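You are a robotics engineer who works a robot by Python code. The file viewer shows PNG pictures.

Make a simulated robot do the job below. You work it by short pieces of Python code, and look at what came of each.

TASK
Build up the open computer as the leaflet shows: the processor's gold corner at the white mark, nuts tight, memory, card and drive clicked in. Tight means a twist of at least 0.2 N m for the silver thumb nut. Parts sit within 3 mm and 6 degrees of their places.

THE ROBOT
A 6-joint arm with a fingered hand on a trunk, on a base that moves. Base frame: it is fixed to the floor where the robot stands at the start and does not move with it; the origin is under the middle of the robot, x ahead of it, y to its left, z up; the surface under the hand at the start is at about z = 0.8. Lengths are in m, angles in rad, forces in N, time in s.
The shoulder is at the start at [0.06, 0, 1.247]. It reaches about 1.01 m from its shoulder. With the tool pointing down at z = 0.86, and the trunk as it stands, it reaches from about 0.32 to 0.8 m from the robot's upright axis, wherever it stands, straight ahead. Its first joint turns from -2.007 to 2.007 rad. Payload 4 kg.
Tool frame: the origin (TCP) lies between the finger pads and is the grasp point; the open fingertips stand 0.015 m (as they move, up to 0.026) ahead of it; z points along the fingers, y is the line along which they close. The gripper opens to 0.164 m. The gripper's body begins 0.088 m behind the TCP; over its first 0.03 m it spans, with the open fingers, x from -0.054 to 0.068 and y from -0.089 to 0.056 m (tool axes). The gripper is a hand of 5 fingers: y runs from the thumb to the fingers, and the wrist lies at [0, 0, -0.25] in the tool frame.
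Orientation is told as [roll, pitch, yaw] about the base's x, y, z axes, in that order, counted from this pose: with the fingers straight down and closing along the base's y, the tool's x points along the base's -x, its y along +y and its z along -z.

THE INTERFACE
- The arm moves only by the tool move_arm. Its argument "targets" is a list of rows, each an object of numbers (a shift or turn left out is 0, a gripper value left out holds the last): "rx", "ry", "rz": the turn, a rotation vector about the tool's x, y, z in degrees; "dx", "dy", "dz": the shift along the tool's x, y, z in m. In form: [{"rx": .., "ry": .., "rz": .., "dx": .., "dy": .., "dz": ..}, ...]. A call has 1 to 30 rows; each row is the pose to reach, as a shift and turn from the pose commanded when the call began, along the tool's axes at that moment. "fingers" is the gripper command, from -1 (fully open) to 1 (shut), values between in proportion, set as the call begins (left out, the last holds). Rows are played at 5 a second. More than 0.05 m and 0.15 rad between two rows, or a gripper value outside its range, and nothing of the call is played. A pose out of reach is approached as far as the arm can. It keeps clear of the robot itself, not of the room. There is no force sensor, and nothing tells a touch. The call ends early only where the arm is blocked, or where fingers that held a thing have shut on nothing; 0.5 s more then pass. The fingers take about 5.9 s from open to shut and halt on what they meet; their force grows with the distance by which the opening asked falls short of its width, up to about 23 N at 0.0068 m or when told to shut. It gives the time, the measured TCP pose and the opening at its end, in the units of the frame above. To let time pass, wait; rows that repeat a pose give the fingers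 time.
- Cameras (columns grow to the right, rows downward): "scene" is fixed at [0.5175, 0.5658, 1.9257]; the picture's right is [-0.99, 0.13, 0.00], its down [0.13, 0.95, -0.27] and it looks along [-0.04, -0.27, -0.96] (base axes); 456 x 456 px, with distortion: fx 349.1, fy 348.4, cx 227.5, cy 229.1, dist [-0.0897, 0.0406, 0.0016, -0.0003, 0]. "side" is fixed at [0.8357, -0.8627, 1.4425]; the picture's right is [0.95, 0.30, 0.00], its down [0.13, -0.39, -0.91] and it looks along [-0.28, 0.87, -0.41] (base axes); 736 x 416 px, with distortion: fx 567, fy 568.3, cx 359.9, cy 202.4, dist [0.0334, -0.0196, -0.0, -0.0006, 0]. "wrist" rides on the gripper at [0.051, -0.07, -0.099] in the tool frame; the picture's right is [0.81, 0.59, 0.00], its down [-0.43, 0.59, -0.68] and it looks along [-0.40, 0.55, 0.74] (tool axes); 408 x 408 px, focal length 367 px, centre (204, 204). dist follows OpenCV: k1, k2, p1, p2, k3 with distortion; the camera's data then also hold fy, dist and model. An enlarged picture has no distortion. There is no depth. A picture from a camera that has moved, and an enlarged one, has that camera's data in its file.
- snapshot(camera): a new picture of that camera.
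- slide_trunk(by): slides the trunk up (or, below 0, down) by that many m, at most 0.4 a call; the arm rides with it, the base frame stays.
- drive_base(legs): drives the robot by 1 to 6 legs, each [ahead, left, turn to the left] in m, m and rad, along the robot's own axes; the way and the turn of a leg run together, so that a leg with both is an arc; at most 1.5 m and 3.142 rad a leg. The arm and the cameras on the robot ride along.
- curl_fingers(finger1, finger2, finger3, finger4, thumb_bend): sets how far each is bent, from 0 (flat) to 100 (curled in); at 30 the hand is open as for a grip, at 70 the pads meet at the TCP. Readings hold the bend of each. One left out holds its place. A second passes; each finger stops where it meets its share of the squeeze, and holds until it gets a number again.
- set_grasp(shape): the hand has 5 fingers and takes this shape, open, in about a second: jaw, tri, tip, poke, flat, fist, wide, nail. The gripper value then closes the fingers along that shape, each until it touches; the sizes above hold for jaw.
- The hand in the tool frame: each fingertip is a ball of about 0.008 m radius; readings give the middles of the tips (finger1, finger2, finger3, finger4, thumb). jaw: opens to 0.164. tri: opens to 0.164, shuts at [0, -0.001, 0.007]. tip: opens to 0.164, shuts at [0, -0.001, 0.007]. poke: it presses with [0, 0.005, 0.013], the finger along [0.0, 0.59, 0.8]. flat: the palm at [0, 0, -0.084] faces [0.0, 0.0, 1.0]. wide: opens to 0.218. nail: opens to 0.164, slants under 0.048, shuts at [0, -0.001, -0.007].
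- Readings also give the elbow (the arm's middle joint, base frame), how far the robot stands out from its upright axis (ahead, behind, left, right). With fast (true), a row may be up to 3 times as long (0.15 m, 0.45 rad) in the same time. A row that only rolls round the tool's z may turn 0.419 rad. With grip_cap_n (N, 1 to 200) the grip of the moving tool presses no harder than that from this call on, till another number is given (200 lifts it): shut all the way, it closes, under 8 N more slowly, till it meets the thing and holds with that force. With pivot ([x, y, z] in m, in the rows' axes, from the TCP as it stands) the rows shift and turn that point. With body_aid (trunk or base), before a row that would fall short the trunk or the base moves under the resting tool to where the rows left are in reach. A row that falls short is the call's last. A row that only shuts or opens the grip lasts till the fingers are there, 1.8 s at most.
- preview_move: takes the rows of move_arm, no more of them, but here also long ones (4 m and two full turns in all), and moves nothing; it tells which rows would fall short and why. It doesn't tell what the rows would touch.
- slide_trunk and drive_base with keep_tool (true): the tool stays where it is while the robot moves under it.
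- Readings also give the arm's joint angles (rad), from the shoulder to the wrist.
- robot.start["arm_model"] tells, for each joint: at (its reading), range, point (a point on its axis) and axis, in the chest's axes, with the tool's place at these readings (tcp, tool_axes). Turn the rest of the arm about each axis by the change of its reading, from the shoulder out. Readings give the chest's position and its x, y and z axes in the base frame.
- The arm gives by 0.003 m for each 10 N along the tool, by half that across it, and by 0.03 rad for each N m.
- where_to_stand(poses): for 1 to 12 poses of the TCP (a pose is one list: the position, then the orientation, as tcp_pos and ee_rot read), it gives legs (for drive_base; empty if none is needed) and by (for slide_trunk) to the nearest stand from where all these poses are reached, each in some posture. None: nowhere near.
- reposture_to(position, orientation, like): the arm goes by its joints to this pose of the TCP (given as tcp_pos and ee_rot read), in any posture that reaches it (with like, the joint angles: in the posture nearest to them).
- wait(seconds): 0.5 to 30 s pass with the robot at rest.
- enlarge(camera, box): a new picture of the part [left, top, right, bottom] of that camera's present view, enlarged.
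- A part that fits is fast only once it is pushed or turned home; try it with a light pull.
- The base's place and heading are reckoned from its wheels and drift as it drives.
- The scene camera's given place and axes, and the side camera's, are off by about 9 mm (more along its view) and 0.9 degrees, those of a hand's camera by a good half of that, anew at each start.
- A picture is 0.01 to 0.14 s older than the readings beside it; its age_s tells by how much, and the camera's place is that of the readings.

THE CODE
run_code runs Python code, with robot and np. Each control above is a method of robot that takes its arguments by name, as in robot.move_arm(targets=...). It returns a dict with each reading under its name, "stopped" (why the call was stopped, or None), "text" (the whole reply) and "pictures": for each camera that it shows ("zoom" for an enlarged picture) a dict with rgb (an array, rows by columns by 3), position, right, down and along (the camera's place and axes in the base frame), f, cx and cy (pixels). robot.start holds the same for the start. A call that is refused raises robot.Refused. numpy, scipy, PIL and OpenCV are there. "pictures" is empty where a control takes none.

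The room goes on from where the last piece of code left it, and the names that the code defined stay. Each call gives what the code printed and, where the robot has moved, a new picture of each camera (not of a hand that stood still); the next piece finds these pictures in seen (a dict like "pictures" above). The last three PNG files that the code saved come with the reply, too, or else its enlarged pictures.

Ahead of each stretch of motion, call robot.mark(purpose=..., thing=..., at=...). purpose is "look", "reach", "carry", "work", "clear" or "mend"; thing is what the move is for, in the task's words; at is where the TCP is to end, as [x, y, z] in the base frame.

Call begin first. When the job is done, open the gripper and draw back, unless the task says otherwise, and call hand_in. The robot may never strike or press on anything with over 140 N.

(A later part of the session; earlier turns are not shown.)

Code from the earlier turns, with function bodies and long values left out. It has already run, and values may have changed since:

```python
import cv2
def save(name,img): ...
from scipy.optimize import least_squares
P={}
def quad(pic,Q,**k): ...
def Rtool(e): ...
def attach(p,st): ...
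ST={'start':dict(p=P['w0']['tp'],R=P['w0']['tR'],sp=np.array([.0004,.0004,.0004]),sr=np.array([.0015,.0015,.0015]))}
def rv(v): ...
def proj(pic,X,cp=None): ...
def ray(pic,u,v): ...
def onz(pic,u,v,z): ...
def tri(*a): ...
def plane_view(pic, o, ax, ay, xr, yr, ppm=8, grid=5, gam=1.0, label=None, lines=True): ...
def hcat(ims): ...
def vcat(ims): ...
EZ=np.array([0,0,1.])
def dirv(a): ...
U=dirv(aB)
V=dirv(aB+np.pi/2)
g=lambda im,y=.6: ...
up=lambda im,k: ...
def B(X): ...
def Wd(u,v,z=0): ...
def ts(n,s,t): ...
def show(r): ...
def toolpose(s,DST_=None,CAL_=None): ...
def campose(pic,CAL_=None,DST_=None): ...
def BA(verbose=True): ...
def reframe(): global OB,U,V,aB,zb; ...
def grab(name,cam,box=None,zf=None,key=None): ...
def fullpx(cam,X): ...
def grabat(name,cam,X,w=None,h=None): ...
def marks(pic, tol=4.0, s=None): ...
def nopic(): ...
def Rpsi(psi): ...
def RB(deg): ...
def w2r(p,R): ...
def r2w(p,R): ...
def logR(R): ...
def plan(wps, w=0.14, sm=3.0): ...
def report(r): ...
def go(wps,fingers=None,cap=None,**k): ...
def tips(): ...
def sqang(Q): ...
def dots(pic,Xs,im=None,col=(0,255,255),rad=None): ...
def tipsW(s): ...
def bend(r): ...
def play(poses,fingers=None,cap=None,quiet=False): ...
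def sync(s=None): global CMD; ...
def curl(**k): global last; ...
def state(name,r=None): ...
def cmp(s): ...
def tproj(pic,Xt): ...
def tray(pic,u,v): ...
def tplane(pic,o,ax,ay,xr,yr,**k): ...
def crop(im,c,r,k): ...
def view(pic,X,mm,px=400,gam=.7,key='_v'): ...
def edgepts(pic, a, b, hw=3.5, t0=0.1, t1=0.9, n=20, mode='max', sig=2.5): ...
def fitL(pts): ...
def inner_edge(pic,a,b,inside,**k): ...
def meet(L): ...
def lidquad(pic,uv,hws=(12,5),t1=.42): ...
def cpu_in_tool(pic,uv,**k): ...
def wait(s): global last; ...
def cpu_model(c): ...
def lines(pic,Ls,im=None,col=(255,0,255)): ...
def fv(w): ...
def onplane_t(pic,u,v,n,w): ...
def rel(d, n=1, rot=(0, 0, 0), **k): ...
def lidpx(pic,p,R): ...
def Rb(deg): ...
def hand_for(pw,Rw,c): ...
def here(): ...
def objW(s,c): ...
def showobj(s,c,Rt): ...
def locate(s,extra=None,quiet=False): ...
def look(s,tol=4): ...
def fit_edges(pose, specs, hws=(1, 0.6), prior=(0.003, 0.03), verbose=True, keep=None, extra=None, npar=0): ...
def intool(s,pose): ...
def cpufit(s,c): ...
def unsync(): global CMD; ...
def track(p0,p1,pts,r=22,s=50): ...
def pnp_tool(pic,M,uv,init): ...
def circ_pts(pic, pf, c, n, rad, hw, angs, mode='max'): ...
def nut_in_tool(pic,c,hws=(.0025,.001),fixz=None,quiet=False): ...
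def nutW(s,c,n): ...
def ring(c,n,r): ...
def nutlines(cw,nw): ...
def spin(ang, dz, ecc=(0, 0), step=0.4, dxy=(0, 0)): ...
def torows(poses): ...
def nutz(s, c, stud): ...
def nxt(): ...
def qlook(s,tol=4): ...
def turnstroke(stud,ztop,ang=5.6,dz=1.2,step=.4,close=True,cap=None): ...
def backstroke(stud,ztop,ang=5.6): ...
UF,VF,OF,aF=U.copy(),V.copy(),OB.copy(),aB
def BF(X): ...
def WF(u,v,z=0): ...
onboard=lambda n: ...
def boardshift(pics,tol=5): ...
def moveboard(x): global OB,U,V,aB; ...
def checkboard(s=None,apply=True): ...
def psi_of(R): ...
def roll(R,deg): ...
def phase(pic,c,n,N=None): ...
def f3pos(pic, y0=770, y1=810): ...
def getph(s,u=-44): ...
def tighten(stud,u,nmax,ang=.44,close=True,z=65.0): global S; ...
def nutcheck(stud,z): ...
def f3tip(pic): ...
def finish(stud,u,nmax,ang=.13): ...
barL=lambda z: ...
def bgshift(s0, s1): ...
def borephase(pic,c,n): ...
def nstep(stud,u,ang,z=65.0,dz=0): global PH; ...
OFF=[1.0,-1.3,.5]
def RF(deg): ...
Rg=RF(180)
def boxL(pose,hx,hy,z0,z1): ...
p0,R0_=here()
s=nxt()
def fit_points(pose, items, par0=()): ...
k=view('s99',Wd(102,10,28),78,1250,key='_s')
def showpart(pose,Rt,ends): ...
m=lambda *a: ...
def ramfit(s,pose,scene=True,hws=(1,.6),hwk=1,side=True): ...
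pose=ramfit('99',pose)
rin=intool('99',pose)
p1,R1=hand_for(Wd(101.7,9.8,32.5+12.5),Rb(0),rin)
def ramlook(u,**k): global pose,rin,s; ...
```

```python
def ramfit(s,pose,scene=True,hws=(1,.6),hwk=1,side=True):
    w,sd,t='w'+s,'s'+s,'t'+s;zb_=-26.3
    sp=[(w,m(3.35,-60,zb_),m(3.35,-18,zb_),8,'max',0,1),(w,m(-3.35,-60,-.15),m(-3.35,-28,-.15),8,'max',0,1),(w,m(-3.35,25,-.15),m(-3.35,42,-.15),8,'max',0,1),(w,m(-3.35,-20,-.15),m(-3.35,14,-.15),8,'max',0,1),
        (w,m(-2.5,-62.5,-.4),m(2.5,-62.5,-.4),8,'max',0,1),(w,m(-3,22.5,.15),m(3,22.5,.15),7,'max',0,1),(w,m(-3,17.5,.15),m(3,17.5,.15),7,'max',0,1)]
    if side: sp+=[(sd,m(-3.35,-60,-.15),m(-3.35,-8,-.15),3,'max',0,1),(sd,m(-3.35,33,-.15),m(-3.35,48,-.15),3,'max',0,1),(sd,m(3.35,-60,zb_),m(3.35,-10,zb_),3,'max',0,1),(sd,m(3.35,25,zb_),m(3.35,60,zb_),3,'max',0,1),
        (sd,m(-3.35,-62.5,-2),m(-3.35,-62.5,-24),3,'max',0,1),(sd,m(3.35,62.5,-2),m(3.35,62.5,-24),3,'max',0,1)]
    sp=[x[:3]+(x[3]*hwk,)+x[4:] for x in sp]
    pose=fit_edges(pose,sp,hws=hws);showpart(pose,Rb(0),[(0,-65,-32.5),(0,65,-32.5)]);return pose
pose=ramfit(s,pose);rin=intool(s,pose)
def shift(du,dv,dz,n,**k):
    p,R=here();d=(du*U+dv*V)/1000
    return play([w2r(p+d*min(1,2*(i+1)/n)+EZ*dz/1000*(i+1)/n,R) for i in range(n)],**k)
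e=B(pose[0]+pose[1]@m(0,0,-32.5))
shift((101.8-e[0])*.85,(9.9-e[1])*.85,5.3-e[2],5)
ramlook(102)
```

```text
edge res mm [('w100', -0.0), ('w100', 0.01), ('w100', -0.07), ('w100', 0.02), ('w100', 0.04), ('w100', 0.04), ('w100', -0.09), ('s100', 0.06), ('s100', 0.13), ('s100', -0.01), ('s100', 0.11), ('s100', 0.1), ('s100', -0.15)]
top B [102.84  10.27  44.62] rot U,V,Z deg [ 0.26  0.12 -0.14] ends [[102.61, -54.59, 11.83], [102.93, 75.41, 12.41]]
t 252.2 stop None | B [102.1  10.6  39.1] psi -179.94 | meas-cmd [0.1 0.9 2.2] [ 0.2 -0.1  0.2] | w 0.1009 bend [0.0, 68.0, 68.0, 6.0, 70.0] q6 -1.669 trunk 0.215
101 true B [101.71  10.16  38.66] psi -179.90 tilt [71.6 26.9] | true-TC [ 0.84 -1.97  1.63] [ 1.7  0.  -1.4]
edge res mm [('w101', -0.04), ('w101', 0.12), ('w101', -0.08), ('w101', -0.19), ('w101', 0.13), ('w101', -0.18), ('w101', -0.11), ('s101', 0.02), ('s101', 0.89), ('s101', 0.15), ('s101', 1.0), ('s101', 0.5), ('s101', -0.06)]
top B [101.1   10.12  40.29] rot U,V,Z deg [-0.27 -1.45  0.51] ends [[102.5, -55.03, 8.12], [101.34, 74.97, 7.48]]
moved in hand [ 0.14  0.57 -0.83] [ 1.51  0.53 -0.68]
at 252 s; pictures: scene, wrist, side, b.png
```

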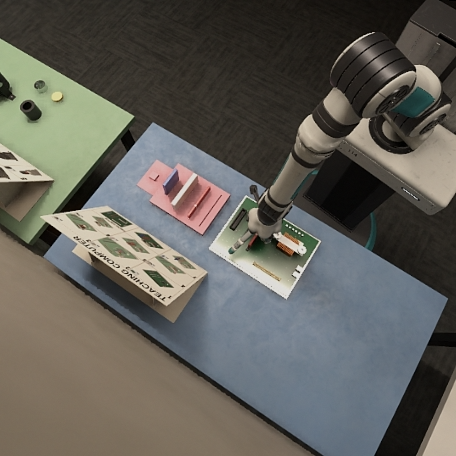

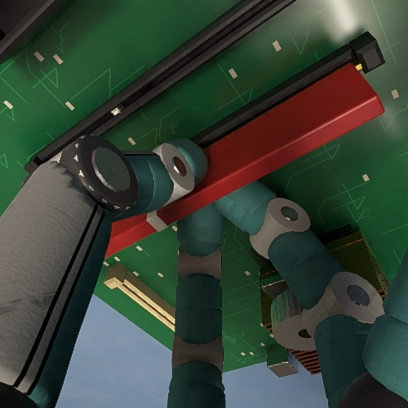

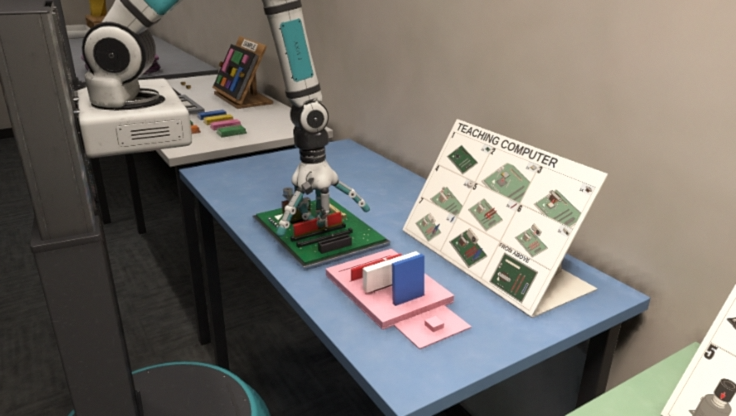

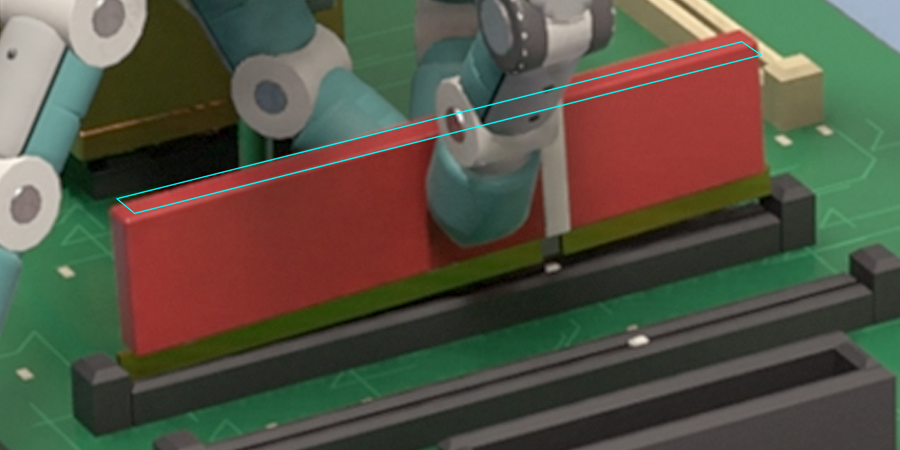

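```python
pose=(Wd(101.1,8.8,40.5),rv(U*np.radians(2.0))@rv(V*np.radians(-1.4))@Rb(0));pose=ramfit(s,pose,hws=(2,1,.6));pose=ramfit(s,pose);rin=intool(s,pose)
pcb=lambda pose:boxL(pose,.8,65,-26.5,-32.5)
save('a.png',hcat([P[view('w'+s,Wd(102,-55,10),10,400,gam=.5)]['rgb'],P[view('s'+s,Wd(102,-55,10),12,400,gam=.5)]['rgb'],P[view('s'+s,Wd(102,75,10),12,400,gam=.5)]['rgb'],P[view('t'+s,Wd(102,75,10),12,400,gam=.5)]['rgb']]))
save('b.png',hcat([lines(view('w'+s,Wd(102,-55,10),10,400,gam=.5),pcb(pose)),lines(view('s'+s,Wd(102,-55,10),12,400,gam=.5),pcb(pose)),lines(view('s'+s,Wd(102,75,10),12,400,gam=.5),pcb(pose)),lines(view('t'+s,Wd(102,75,10),12,400,gam=.5),pcb(pose))]))
```

```text
edge res mm [('w101', -0.03), ('w101', 0.0), ('w101', -0.06), ('w101', 0.0), ('w101', 0.06), ('w101', 0.02), ('w101', -0.11), ('s101', 0.04), ('s101', 0.12), ('s101', 0.12), ('s101', 0.18), ('s101', -0.01), ('s101', -0.11)]
top B [101.63   8.55  41.72] rot U,V,Z deg [ 2.18 -1.33 -0.39] ends [[101.98, -55.17, 6.78], [102.8, 74.73, 11.73]]
edge res mm [('w101', -0.03), ('w101', 0.0), ('w101', -0.06), ('w101', 0.0), ('w101', 0.06), ('w101', 0.02), ('w101', -0.11), ('s101', 0.04), ('s101', 0.12), ('s101', 0.12), ('s101', 0.18), ('s101', -0.02), ('s101', -0.11)]
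top B [101.63   8.55  41.72] rot U,V,Z deg [ 2.18 -1.33 -0.39] ends [[101.98, -55.17, 6.78], [102.8, 74.73, 11.74]]
at 252 s; pictures: a.png, b.png
```

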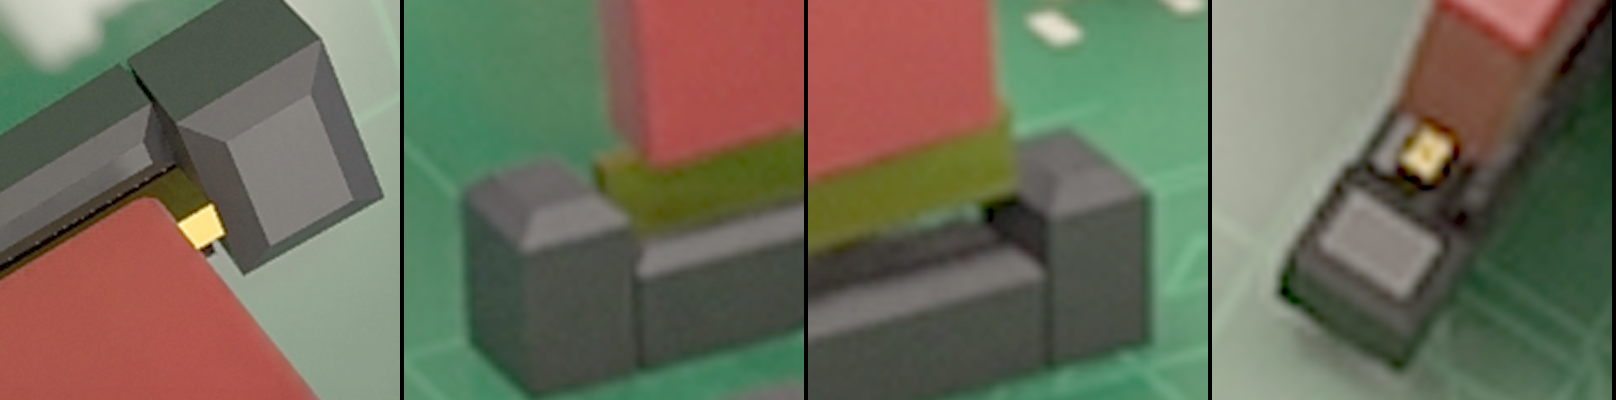

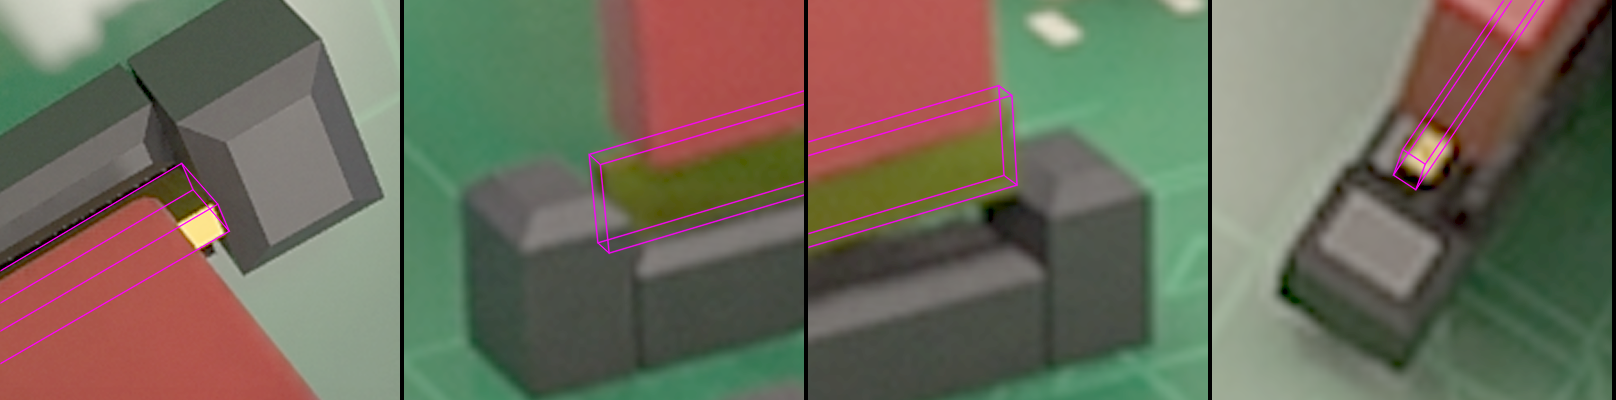

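```python
ramlook(101.8)
save('a.png',g(P['w'+s]['rgb'],.7)[::2,::2] if P['w'+s]['rgb'].shape[0]>1500 else g(P['w'+s]['rgb'],.7))
print(P['w'+s]['rgb'].shape)
save('c.png',hcat([P[view('t'+s,Wd(101.8,70,15),20,450,key='_a')]['rgb'],P[view('s'+s,Wd(101.8,70,15),20,450,key='_b')]['rgb']]))
```

```text
102 true B [101.71  10.15  38.66] psi -179.91 tilt [71.6 26.9] | true-TC [ 0.84 -1.97  1.64] [ 1.7  0.  -1.4]
edge res mm [('w102', -0.02), ('w102', -0.0), ('w102', -0.03), ('w102', 0.01), ('w102', 0.04), ('w102', 0.02), ('w102', -0.1), ('s102', 0.02), ('s102', 0.09), ('s102', 0.08), ('s102', 0.11), ('s102', 0.02), ('s102', -0.07)]
top B [101.65   8.54  41.77] rot U,V,Z deg [ 2.11 -1.24 -0.33] ends [[102.02, -55.22, 6.91], [102.7, 74.69, 11.69]]
moved in hand [-0.   -0.03 -0.04] [-0.09  0.07 -0.07]
(1224, 1224, 3)
at 252 s; pictures: b.png, a.png, c.png
```

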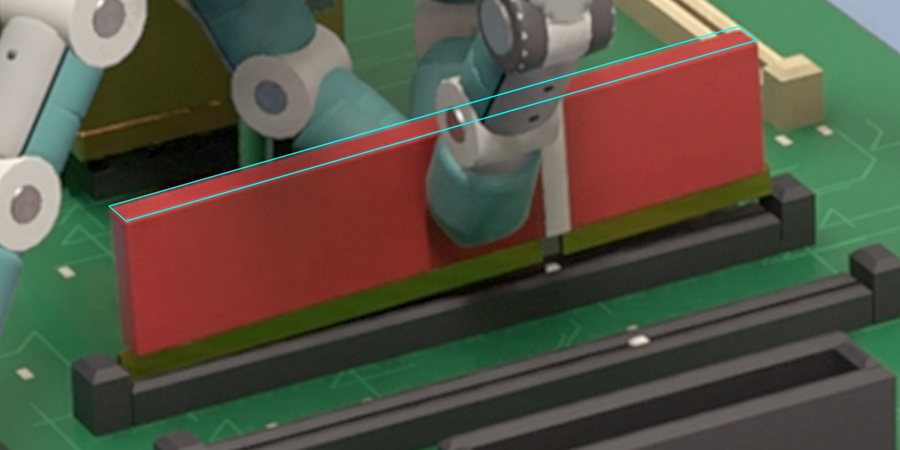

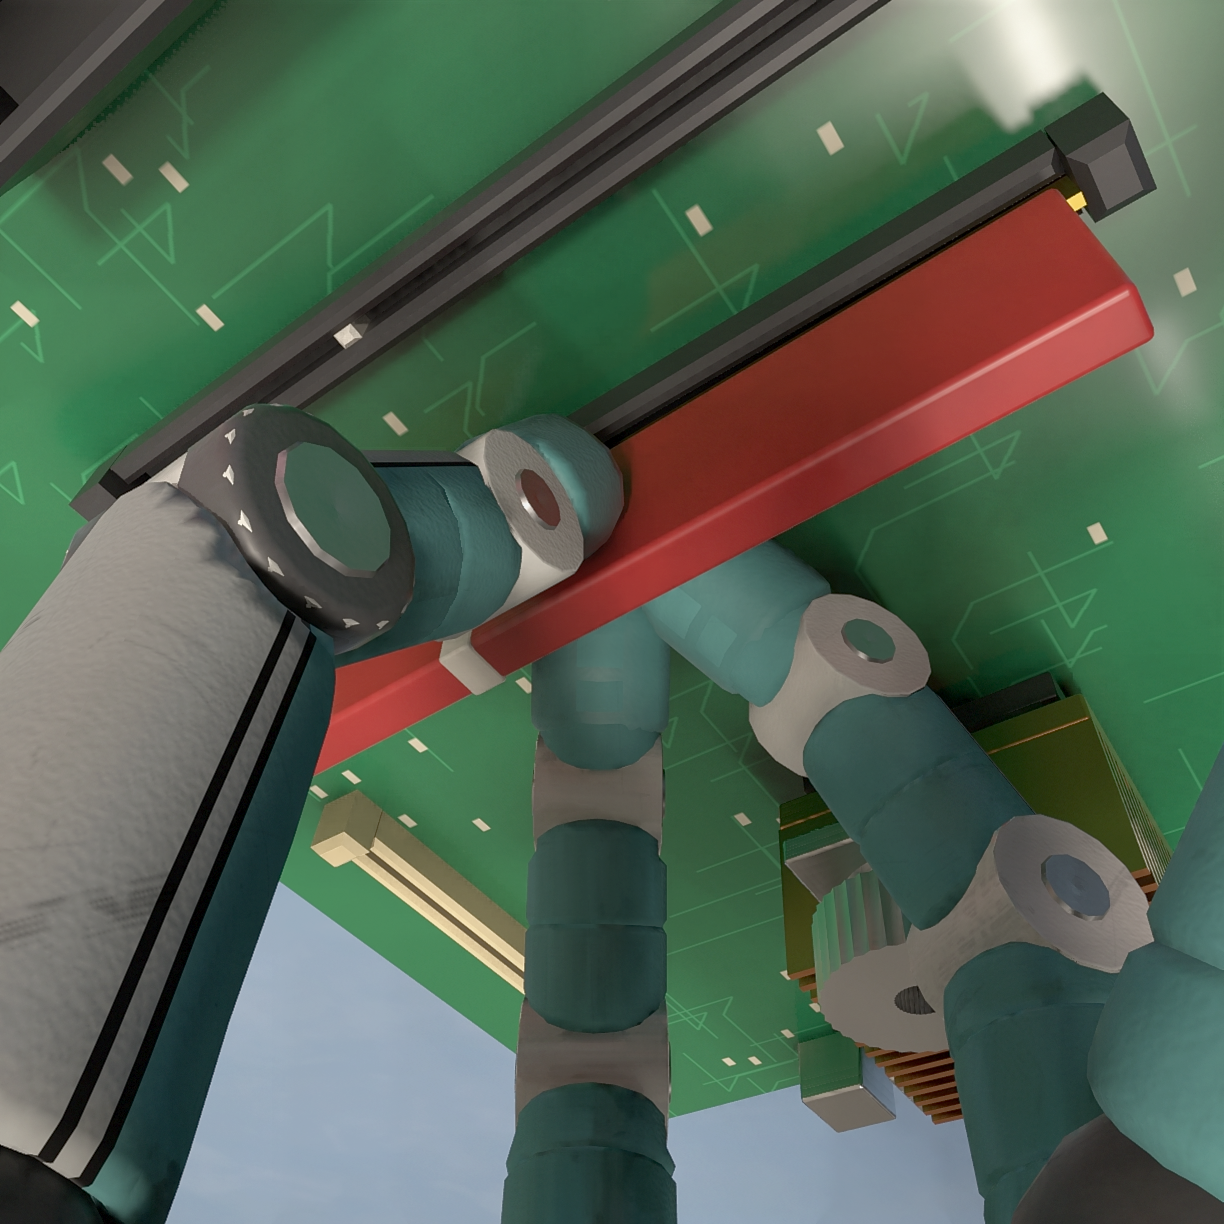

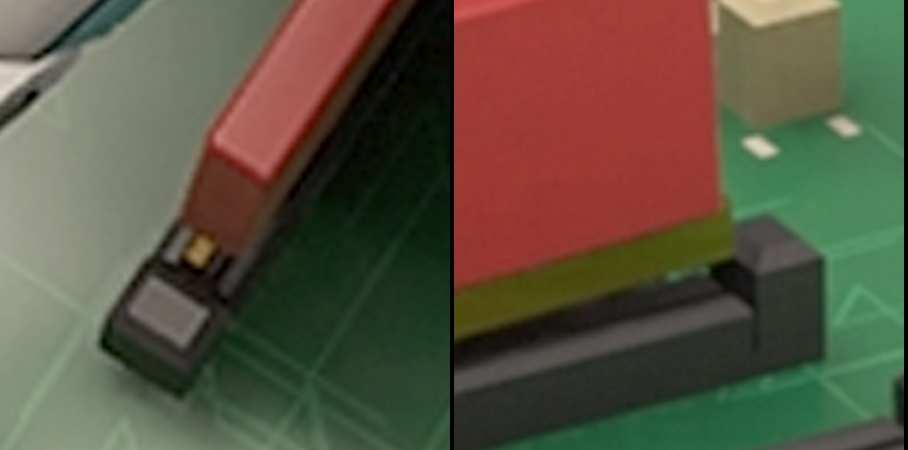

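```python
print('OFF',OFF)
# waypoint 1: same tilt, 0.9 mm toward -V; waypoint 2: level; waypoint 3: lower
p1,R1=hand_for(pose[0]-V*.0009-U*.0002,pose[1],rin)
p2,R2=hand_for(Wd(101.8,9.2,39.0),Rb(0),rin)
p3,R3=hand_for(Wd(101.8,9.4,36.0),Rb(0),rin)
print(B(p1),B(p2),B(p3))
robot.mark(purpose='work',thing='memory stick',at=[float(x) for x in w2r(p3,R3)[0]])
go([(p1,R1,.0005),(p2,R2,.001),(p3,R3,.001)],sm=1.5)
ramlook(101.8)
```

```text
OFF [1.0, -1.3, 0.5]
[101.51     9.2517  38.6597] [101.7817  10.6944  35.8315] [101.7817  10.8944  32.8315]
t 254.3 stop None | B [102.   11.8  32.1] psi -179.29 | meas-cmd [ 0.2  0.9 -0.7] [ 0.  -2.2  2.9] | w 0.1009 bend [0.0, 68.0, 69.0, 6.0, 70.0] q6 -1.794 trunk 0.215
103 true B [102.14  11.64  33.74] psi -179.29 tilt [49.2 -8.5] | true-TC [ 1.19 -1.21  2.55] [2.5 0.7 1.4]
edge res mm [('w103', 0.15), ('w103', 0.03), ('w103', 0.13), ('w103', 0.12), ('w103', -0.11), ('w103', 0.02), ('w103', -0.08), ('s103', -0.45), ('s103', -0.35), ('s103', 0.24), ('s103', 0.02), ('s103', 0.22), ('s103', 0.71)]
top B [102.08   9.56  36.89] rot U,V,Z deg [ 2.36  0.34 -1.39] ends [[100.31, -54.02, 1.75], [103.49, 75.83, 7.09]]
moved in hand [0.58 0.1  0.02] [-0.29 -2.23  1.67]
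at 254 s; pictures: scene, wrist, side, b.png
```

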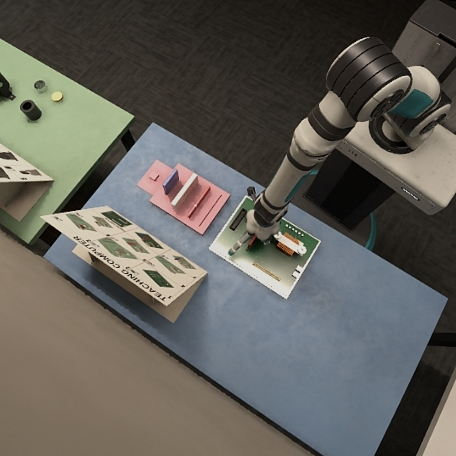

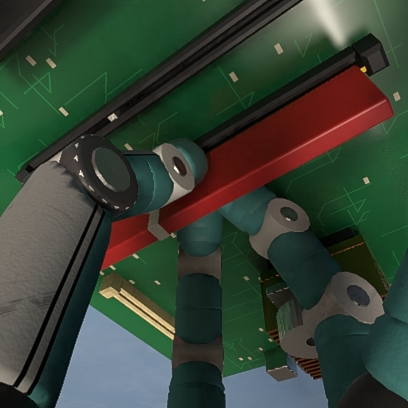

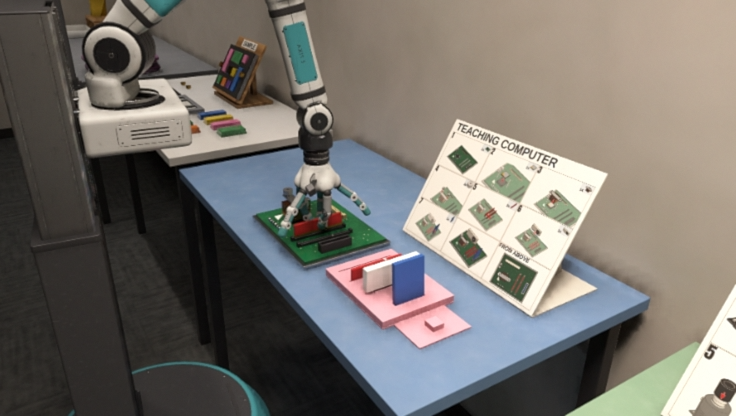

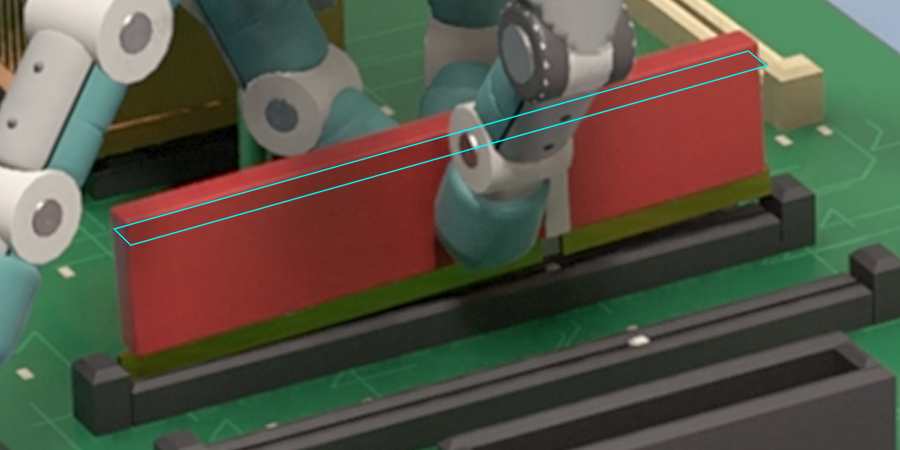

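```python
p0=(Wd(102.2,8.6,41.7),rv(U*np.radians(2.1))@Rb(-.2))
pose=ramfit(s,p0);pose=ramfit(s,pose);rin=intool(s,pose)
def zoomw(X,mm=10,key='_z',cam='wrist'):
    c=fullpx(cam,X)
    return c
save('a.png',hcat([P[view('w'+s,Wd(101.8,-55,9),9,600,gam=.55,key='_a')]['rgb'],P[view('s'+s,Wd(101.8,-55,9),14,600,gam=.55,key='_b')]['rgb']]))
save('c.png',hcat([P[view('t'+s,Wd(101.8,74,12),14,450,gam=.55,key='_a')]['rgb'],P[view('s'+s,Wd(101.8,74,12),14,450,gam=.55,key='_b')]['rgb'],P[view('s'+s,Wd(101.8,30,9),14,450,gam=.55,key='_c')]['rgb']]))
```

```text
edge res mm [('w103', -0.02), ('w103', -0.03), ('w103', 0.02), ('w103', 0.01), ('w103', 0.03), ('w103', 0.04), ('w103', -0.08), ('s103', -0.01), ('s103', 0.06), ('s103', 0.1), ('s103', 0.02), ('s103', -0.0), ('s103', -0.01)]
top B [101.99   8.58  41.71] rot U,V,Z deg [ 2.02 -0.59 -0.23] ends [[102.08, -55.24, 6.95], [102.58, 74.68, 11.52]]
edge res mm [('w103', -0.02), ('w103', -0.02), ('w103', 0.02), ('w103', 0.01), ('w103', 0.03), ('w103', 0.04), ('w103', -0.08), ('s103', -0.01), ('s103', 0.06), ('s103', 0.1), ('s103', 0.02), ('s103', -0.0), ('s103', -0.01)]
top B [101.99   8.58  41.71] rot U,V,Z deg [ 2.02 -0.6  -0.23] ends [[102.08, -55.24, 6.94], [102.58, 74.68, 11.52]]
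at 254 s; pictures: a.png, c.png
```

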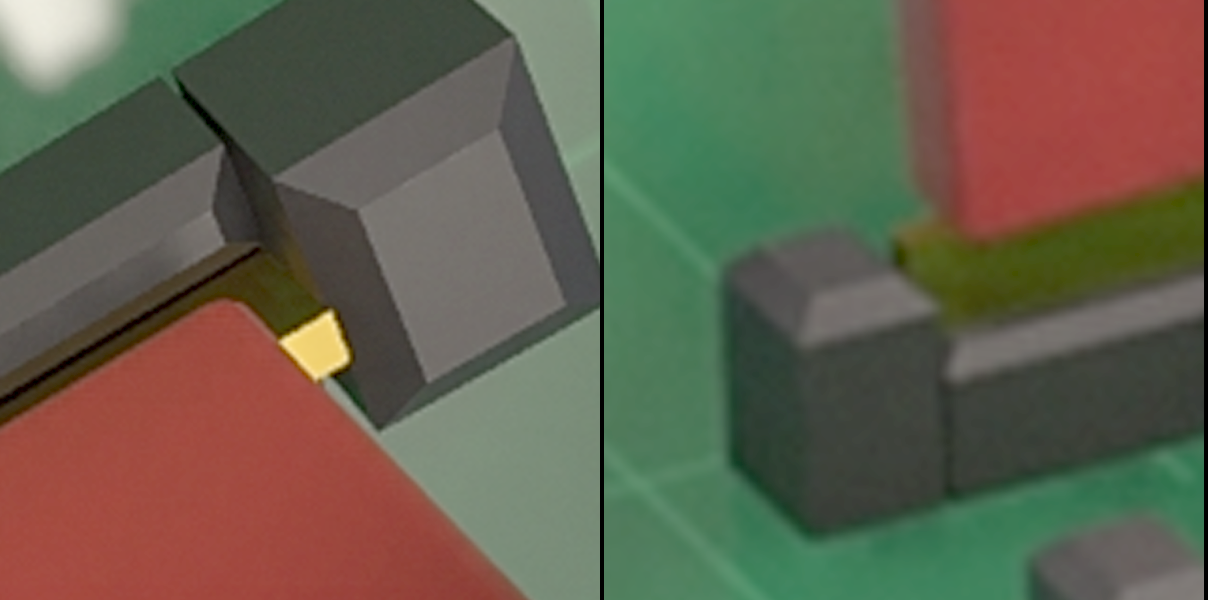

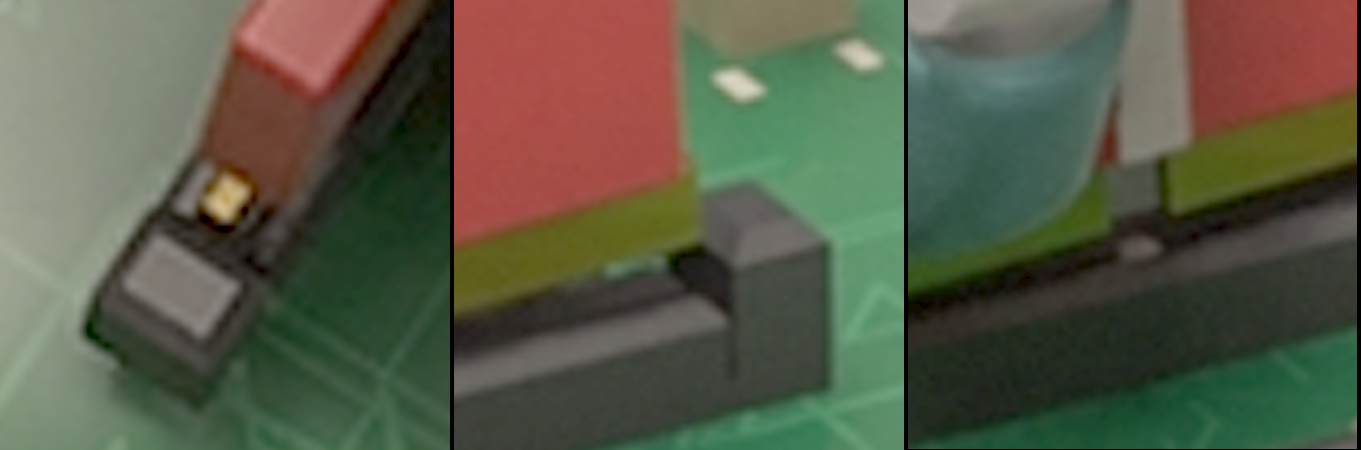

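```python
ka=view('t'+s,Wd(101.8,75,12),10,700,gam=.5,key='_a');kb=view('s'+s,Wd(101.8,75,12),10,700,gam=.5,key='_b')
def gridim(k,step=50):
    im=P[k]['rgb'].copy()
    for x in range(0,im.shape[1],step):
        cv2.putText(im,str(x),(x,10),0,.33,(255,255,0),1)
        for y in range(0,im.shape[0],step): cv2.circle(im,(x,y),1,(255,0,255),-1)
    for y in range(step,im.shape[0],step): cv2.putText(im,str(y),(0,y),0,.33,(255,255,0),1)
    return im
save('a.png',hcat([gridim(ka),gridim(kb)]))
kc=view('w'+s,Wd(101.8,-55,9),9,700,gam=.5,key='_c');kd=view('s'+s,Wd(101.8,-55,9),10,700,gam=.5,key='_d')
save('c.png',hcat([gridim(kc),gridim(kd)]))
```

```text
at 254 s; pictures: a.png, c.png
```

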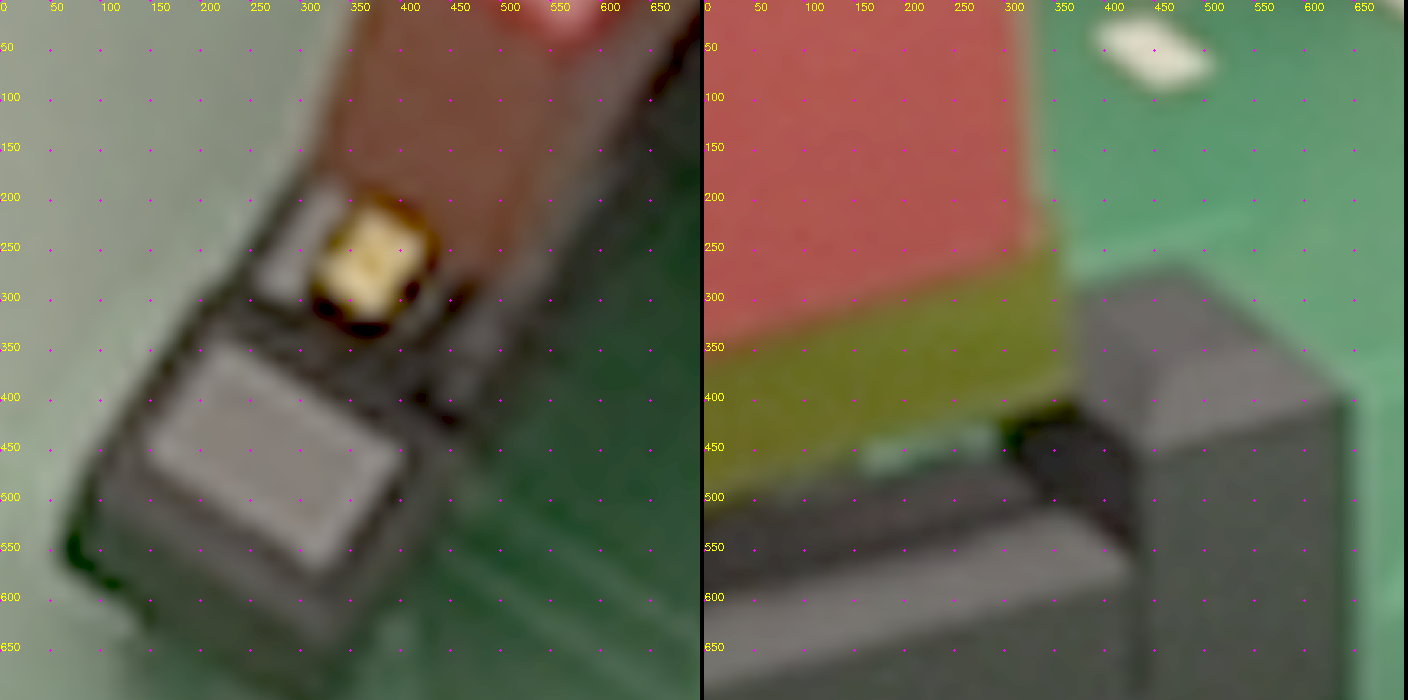

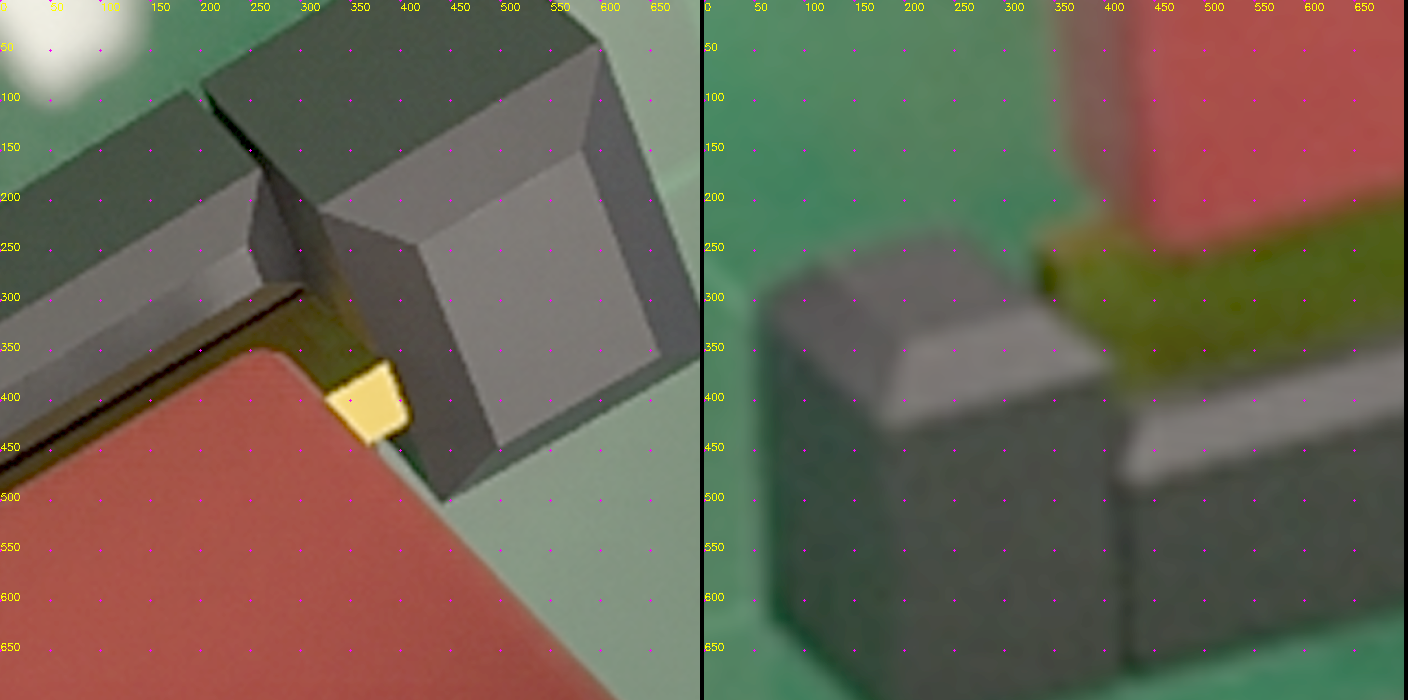

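```python
zb=lambda z:Wd(0,0,z)[2]
def onU(pic,u,v,uu):
    o,d=ray(pic,u,v);return o+d*((Wd(uu,0,0)-o)@U)/(d@U)
def onV(pic,u,v,vv):
    o,d=ray(pic,u,v);return o+d*((Wd(0,vv,0)-o)@V)/(d@V)
r2=lambda x:np.round(B(x),2)
print('far block top',[r2(onz('_a',*c,zb(11.5))) for c in [(215,337),(408,450),(322,577),(140,455)]])
print('far gold',[r2(onz('_a',*c,zb(18))) for c in [(372,262),(345,305)]], r2(tri(('_a',322,290),('_b',358,232))[0]) if isinstance(tri(('_a',322,290),('_b',358,232)),tuple) else r2(tri(('_a',322,290),('_b',358,232))))
for uu in (102.6,103.0,103.4): print('pcb far bottom',r2(onU('_b',372,400,uu)),'top',r2(onU('_b',358,232,uu)))
for uu in (105.8,106.3): print('blk',r2(onU('_b',438,450,uu)),r2(onU('_b',645,398,uu)))
print('near blk',[r2(onz('_c',*c,zb(z))) for c,z in [((318,207),10),((440,500),10),((600,42),10),((417,244),11.5),((500,447),11.5),((202,82),0),((186,90),0),((262,168),6.5),((248,247),7.5),((262,283),7.5)]])
for uu in (102.6,102.9): print('near pcb bottom',r2(onU('_c',303,293,uu)),'top',r2(onU('_c',387,361,uu)),'line',r2(onU('_c',0,473,uu)))
print(tri(('_c',387,361),('_d',345,258)))
print([r2(onz('_c',*c,zb(6.5))) for c in [(303,287),(0,463)]])
```

```text
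far block top [array([105.27,  76.69,  11.5 ]), array([98.88, 76.45, 11.5 ]), array([98.93, 80.94, 11.5 ]), array([105.19,  80.79,  11.5 ])]
far gold [array([102.15,  73.89,  18.  ]), array([102.12,  75.37,  18.  ])] [102.96  74.82  16.27]
pcb far bottom [102.6   75.26  10.68] top [102.6   74.84  16.14]
pcb far bottom [103.    75.03  10.91] top [103.    74.61  16.37]
pcb far bottom [103.4   74.8   11.14] top [103.4   74.39  16.6 ]
blk [105.8   75.59  10.38] [105.8   82.41  10.3 ]
blk [106.3   75.31  10.67] [106.3   82.12  10.58]
near blk [array([106.21, -55.45,  10.  ]), array([ 97.24, -55.44,  10.  ]), array([106.17, -62.47,  10.  ]), array([104.68, -56.94,  11.5 ]), array([ 98.55, -56.95,  11.5 ]), array([106.32, -55.39,   0.  ]), array([106.36, -54.97,   0.  ]), array([106.29, -55.08,   6.5 ]), array([105.05, -53.96,   7.5 ]), array([103.97, -53.93,   7.5 ])]
near pcb bottom [102.6  -54.84   6.41] top [102.6  -55.26  12.12] line [102.6  -46.56   6.54]
near pcb bottom [102.9  -54.77   7.02] top [102.9  -55.18  12.71] line [102.9  -46.52   7.15]
(array([0.3272, 0.2091, 0.8271]), [np.float64(9.965461608310709e-05), np.float64(9.965461608290713e-05)])
[array([102.8 , -54.89,   6.5 ]), array([102.83, -46.67,   6.5 ])]
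at 254 s; pictures: none, as the robot has not moved
```

```python
for k in range(92,104):
    if str(k) in ST and 'tc' in ST[str(k)]:
        try: cmp(str(k))
        except Exception as e: print(k,e)
print(r2(np.array([0.3272, 0.2091, 0.8271])),r2(tri(('_c',387,361),('_d',345,258))[0]),U,V)
```

```text
92 true B [-44.86  -1.03  68.04] psi 69.59 tilt [1.2 3.1] | true-TC [ 0.37 -1.8   0.34] [ 3.1 -1.2  5.4]
93 true B [-44.46  -1.19  67.91] psi 63.98 tilt [-0.1  2.5] | true-TC [ 0.77 -1.97  0.21] [2.5 0.1 7.5]
94 true B [-46.36  -1.37  68.22] psi 58.15 tilt [-0.7  0.3] | true-TC [-1.13 -2.16  0.52] [0.3 0.7 5.7]
95 true B [-46.89  -0.48  68.28] psi 52.97 tilt [ 2.2 -2.3] | true-TC [-1.67 -1.28  0.58] [-2.2 -2.2 15.4]
96 true B [-44.03   0.16  67.93] psi 52.04 tilt [ 2.5 -2.3] | true-TC [ 1.18 -0.61  0.23] [-2.3 -2.5 -0.8]
97 true B [278.6   30.79  57.06] psi -179.94 tilt [-0.6  3.1] | true-TC [-0.88 -2.74  0.36] [ 3.1  0.6 -2.6]
98 true B [282.67  31.81  29.68] psi -179.94 tilt [-0.9  2.6] | true-TC [ 1.78 -3.03  0.85] [ 5.7  1.6 -5.1]
99 true B [101.56   9.26  53.53] psi -179.41 tilt [ 2.7 -6.4] | true-TC [ 0.17 -3.    0.52] [-0.7 -1.2  5.1]
100 true B [102.83  10.14  43.76] psi -179.95 tilt [70.8 26. ] | true-TC [ 1.14 -2.42 -0.08] [ 0.8  0.8 -2.2]
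101 true B [101.71  10.16  38.66] psi -179.90 tilt [71.6 26.9] | true-TC [ 0.84 -1.97  1.63] [ 1.7  0.  -1.4]
102 true B [101.71  10.15  38.66] psi -179.91 tilt [71.6 26.9] | true-TC [ 0.84 -1.97  1.64] [ 1.7  0.  -1.4]
103 true B [102.14  11.64  33.74] psi -179.29 tilt [49.2 -8.5] | true-TC [ 1.19 -1.21  2.55] [2.5 0.7 1.4]
[102.65 -55.26  12.38] [102.67 -55.31  12.4 ] [ 0.7553 -0.6554  0.    ] [0.6554 0.7553 0.    ]
at 254 s; pictures: none, as the robot has not moved
```

```python
OFF=[1.0,-2.3,0.2];unsync();print(B(here()[0]))
p1,R1=hand_for(pose[0]-V*.0009-U*.0003+EZ*.0008,pose[1],rin)
p2,R2=hand_for(Wd(101.65,8.9,41.0),Rb(0),rin)
print(B(p1),B(p2))
robot.mark(purpose='mend',thing='memory stick',at=[float(x) for x in w2r(p2,R2)[0]])
go([(p1,R1,.001),(p2,R2,.0005)],sm=1.5)
ramlook(101.8)
def ends(u,sn=None):
    sn=sn or s
    save('c.png',hcat([P[view('w'+sn,Wd(u,-55,9),10,400,gam=.5,key='_c')]['rgb'],P[view('t'+sn,Wd(u,75,12),10,400,gam=.5,key='_a')]['rgb'],P[view('s'+sn,Wd(u,75,12),10,400,gam=.5,key='_b')]['rgb']]))
ends(101.8)
```

```text
[101.9373  10.5527  31.3922]
[101.8409  10.7388  34.5405] [101.7049  11.68    32.9239]
t 256.5 stop None | B [101.9  11.6  33.9] psi -179.34 | meas-cmd [ 0.2 -0.1  1. ] [ 4.2 -0.8 -6.3] | w 0.1009 bend [0.0, 68.0, 68.0, 6.0, 70.0] q6 -1.815 trunk 0.215
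104 true B [101.13  11.83  34.46] psi -179.21 tilt [ 40.4 -39.9] | true-TC [ 0.42 -2.15  1.74] [ 3.8 -1.7 -4. ]
edge res mm [('w104', 0.04), ('w104', 0.1), ('w104', -0.01), ('w104', -0.13), ('w104', 0.04), ('w104', -0.0), ('w104', -0.08), ('s104', 0.07), ('s104', 0.12), ('s104', 0.03), ('s104', -0.07), ('s104', 0.02), ('s104', -0.03)]
top B [100.38   8.42  42.39] rot U,V,Z deg [ 2.16 -2.95 -0.25] ends [[101.84, -55.31, 7.5], [102.27, 74.59, 12.41]]
moved in hand [0.59 0.68 0.14] [ 2.87 -1.89  0.22]
at 256 s; pictures: scene, wrist, side, b.png, c.png
```

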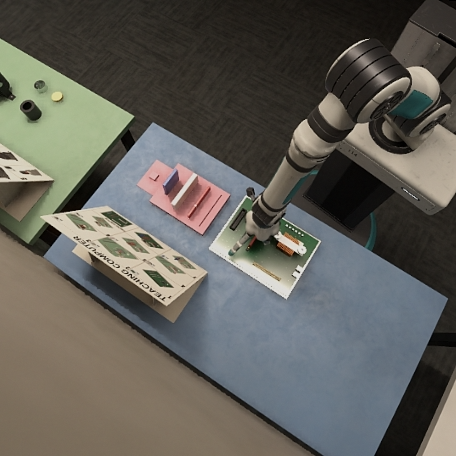

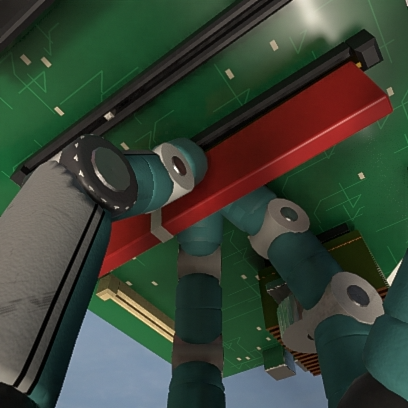

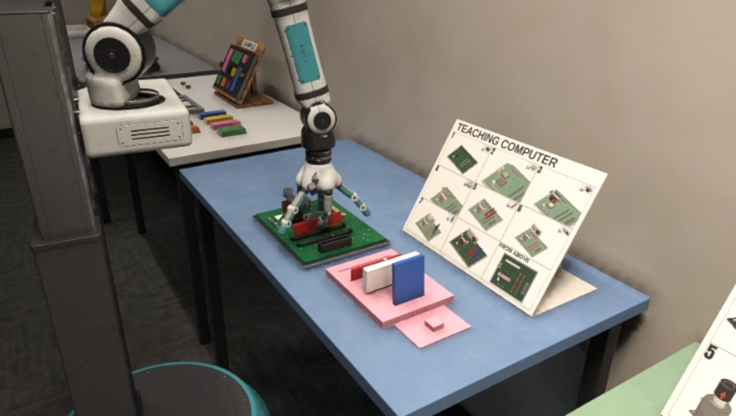

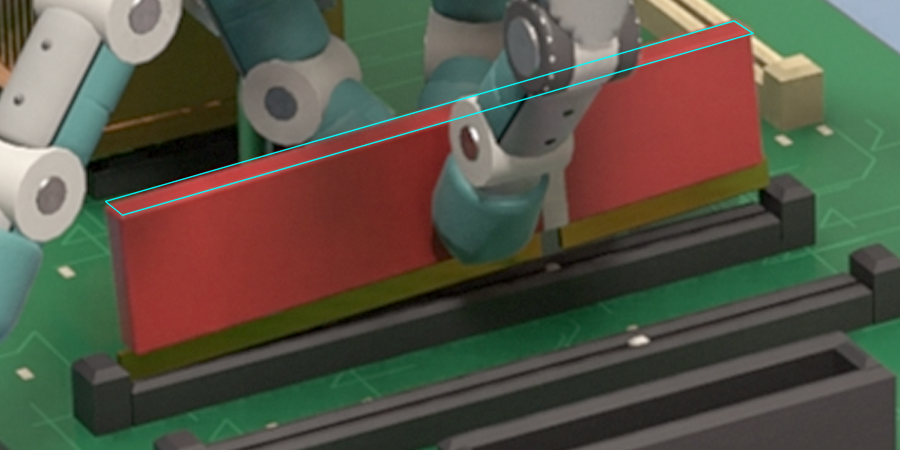

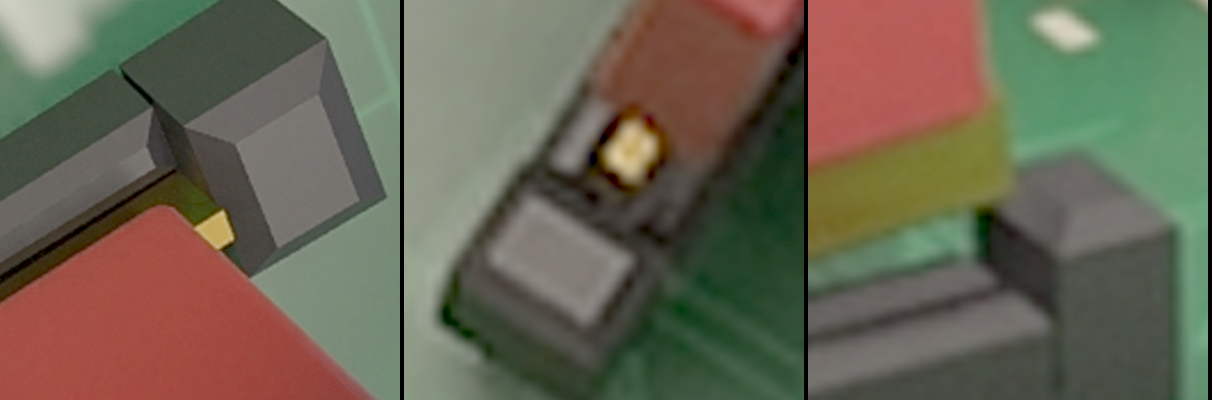

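```python
save('a.png',g(P['w'+s]['rgb'],.6))
grabat(s+'x','side',Wd(60,0,60));P['s'+s+'x']['st']=s
save('b.png',hcat([P[view('s'+s,Wd(101.8,20,14),22,600,gam=.55,key='_b')]['rgb'],P[view('s'+s+'x',Wd(60,0,60),45,600,gam=.6,key='_a')]['rgb']]))
save('c.png',P[view('t'+s,Wd(90,10,30),90,1000,gam=.55,key='_c')]['rgb'])
tips();print(rin[0]*1000,np.degrees(logR(rin[1]@np.array([[0,-1,0],[-1,0,0],[0,0,-1]]))))
```

```text
tips [[112.2, -36.2, -11.0], [8.4, 10.7, 5.5], [-6.8, 11.3, 5.4], [-111.9, -35.8, -10.1], [-0.2, -8.5, 6.3]]
[ 3.7207  0.4773 -7.8074] [ 0.6572 -4.4338  1.0933]
at 256 s; pictures: a.png, b.png, c.png
```

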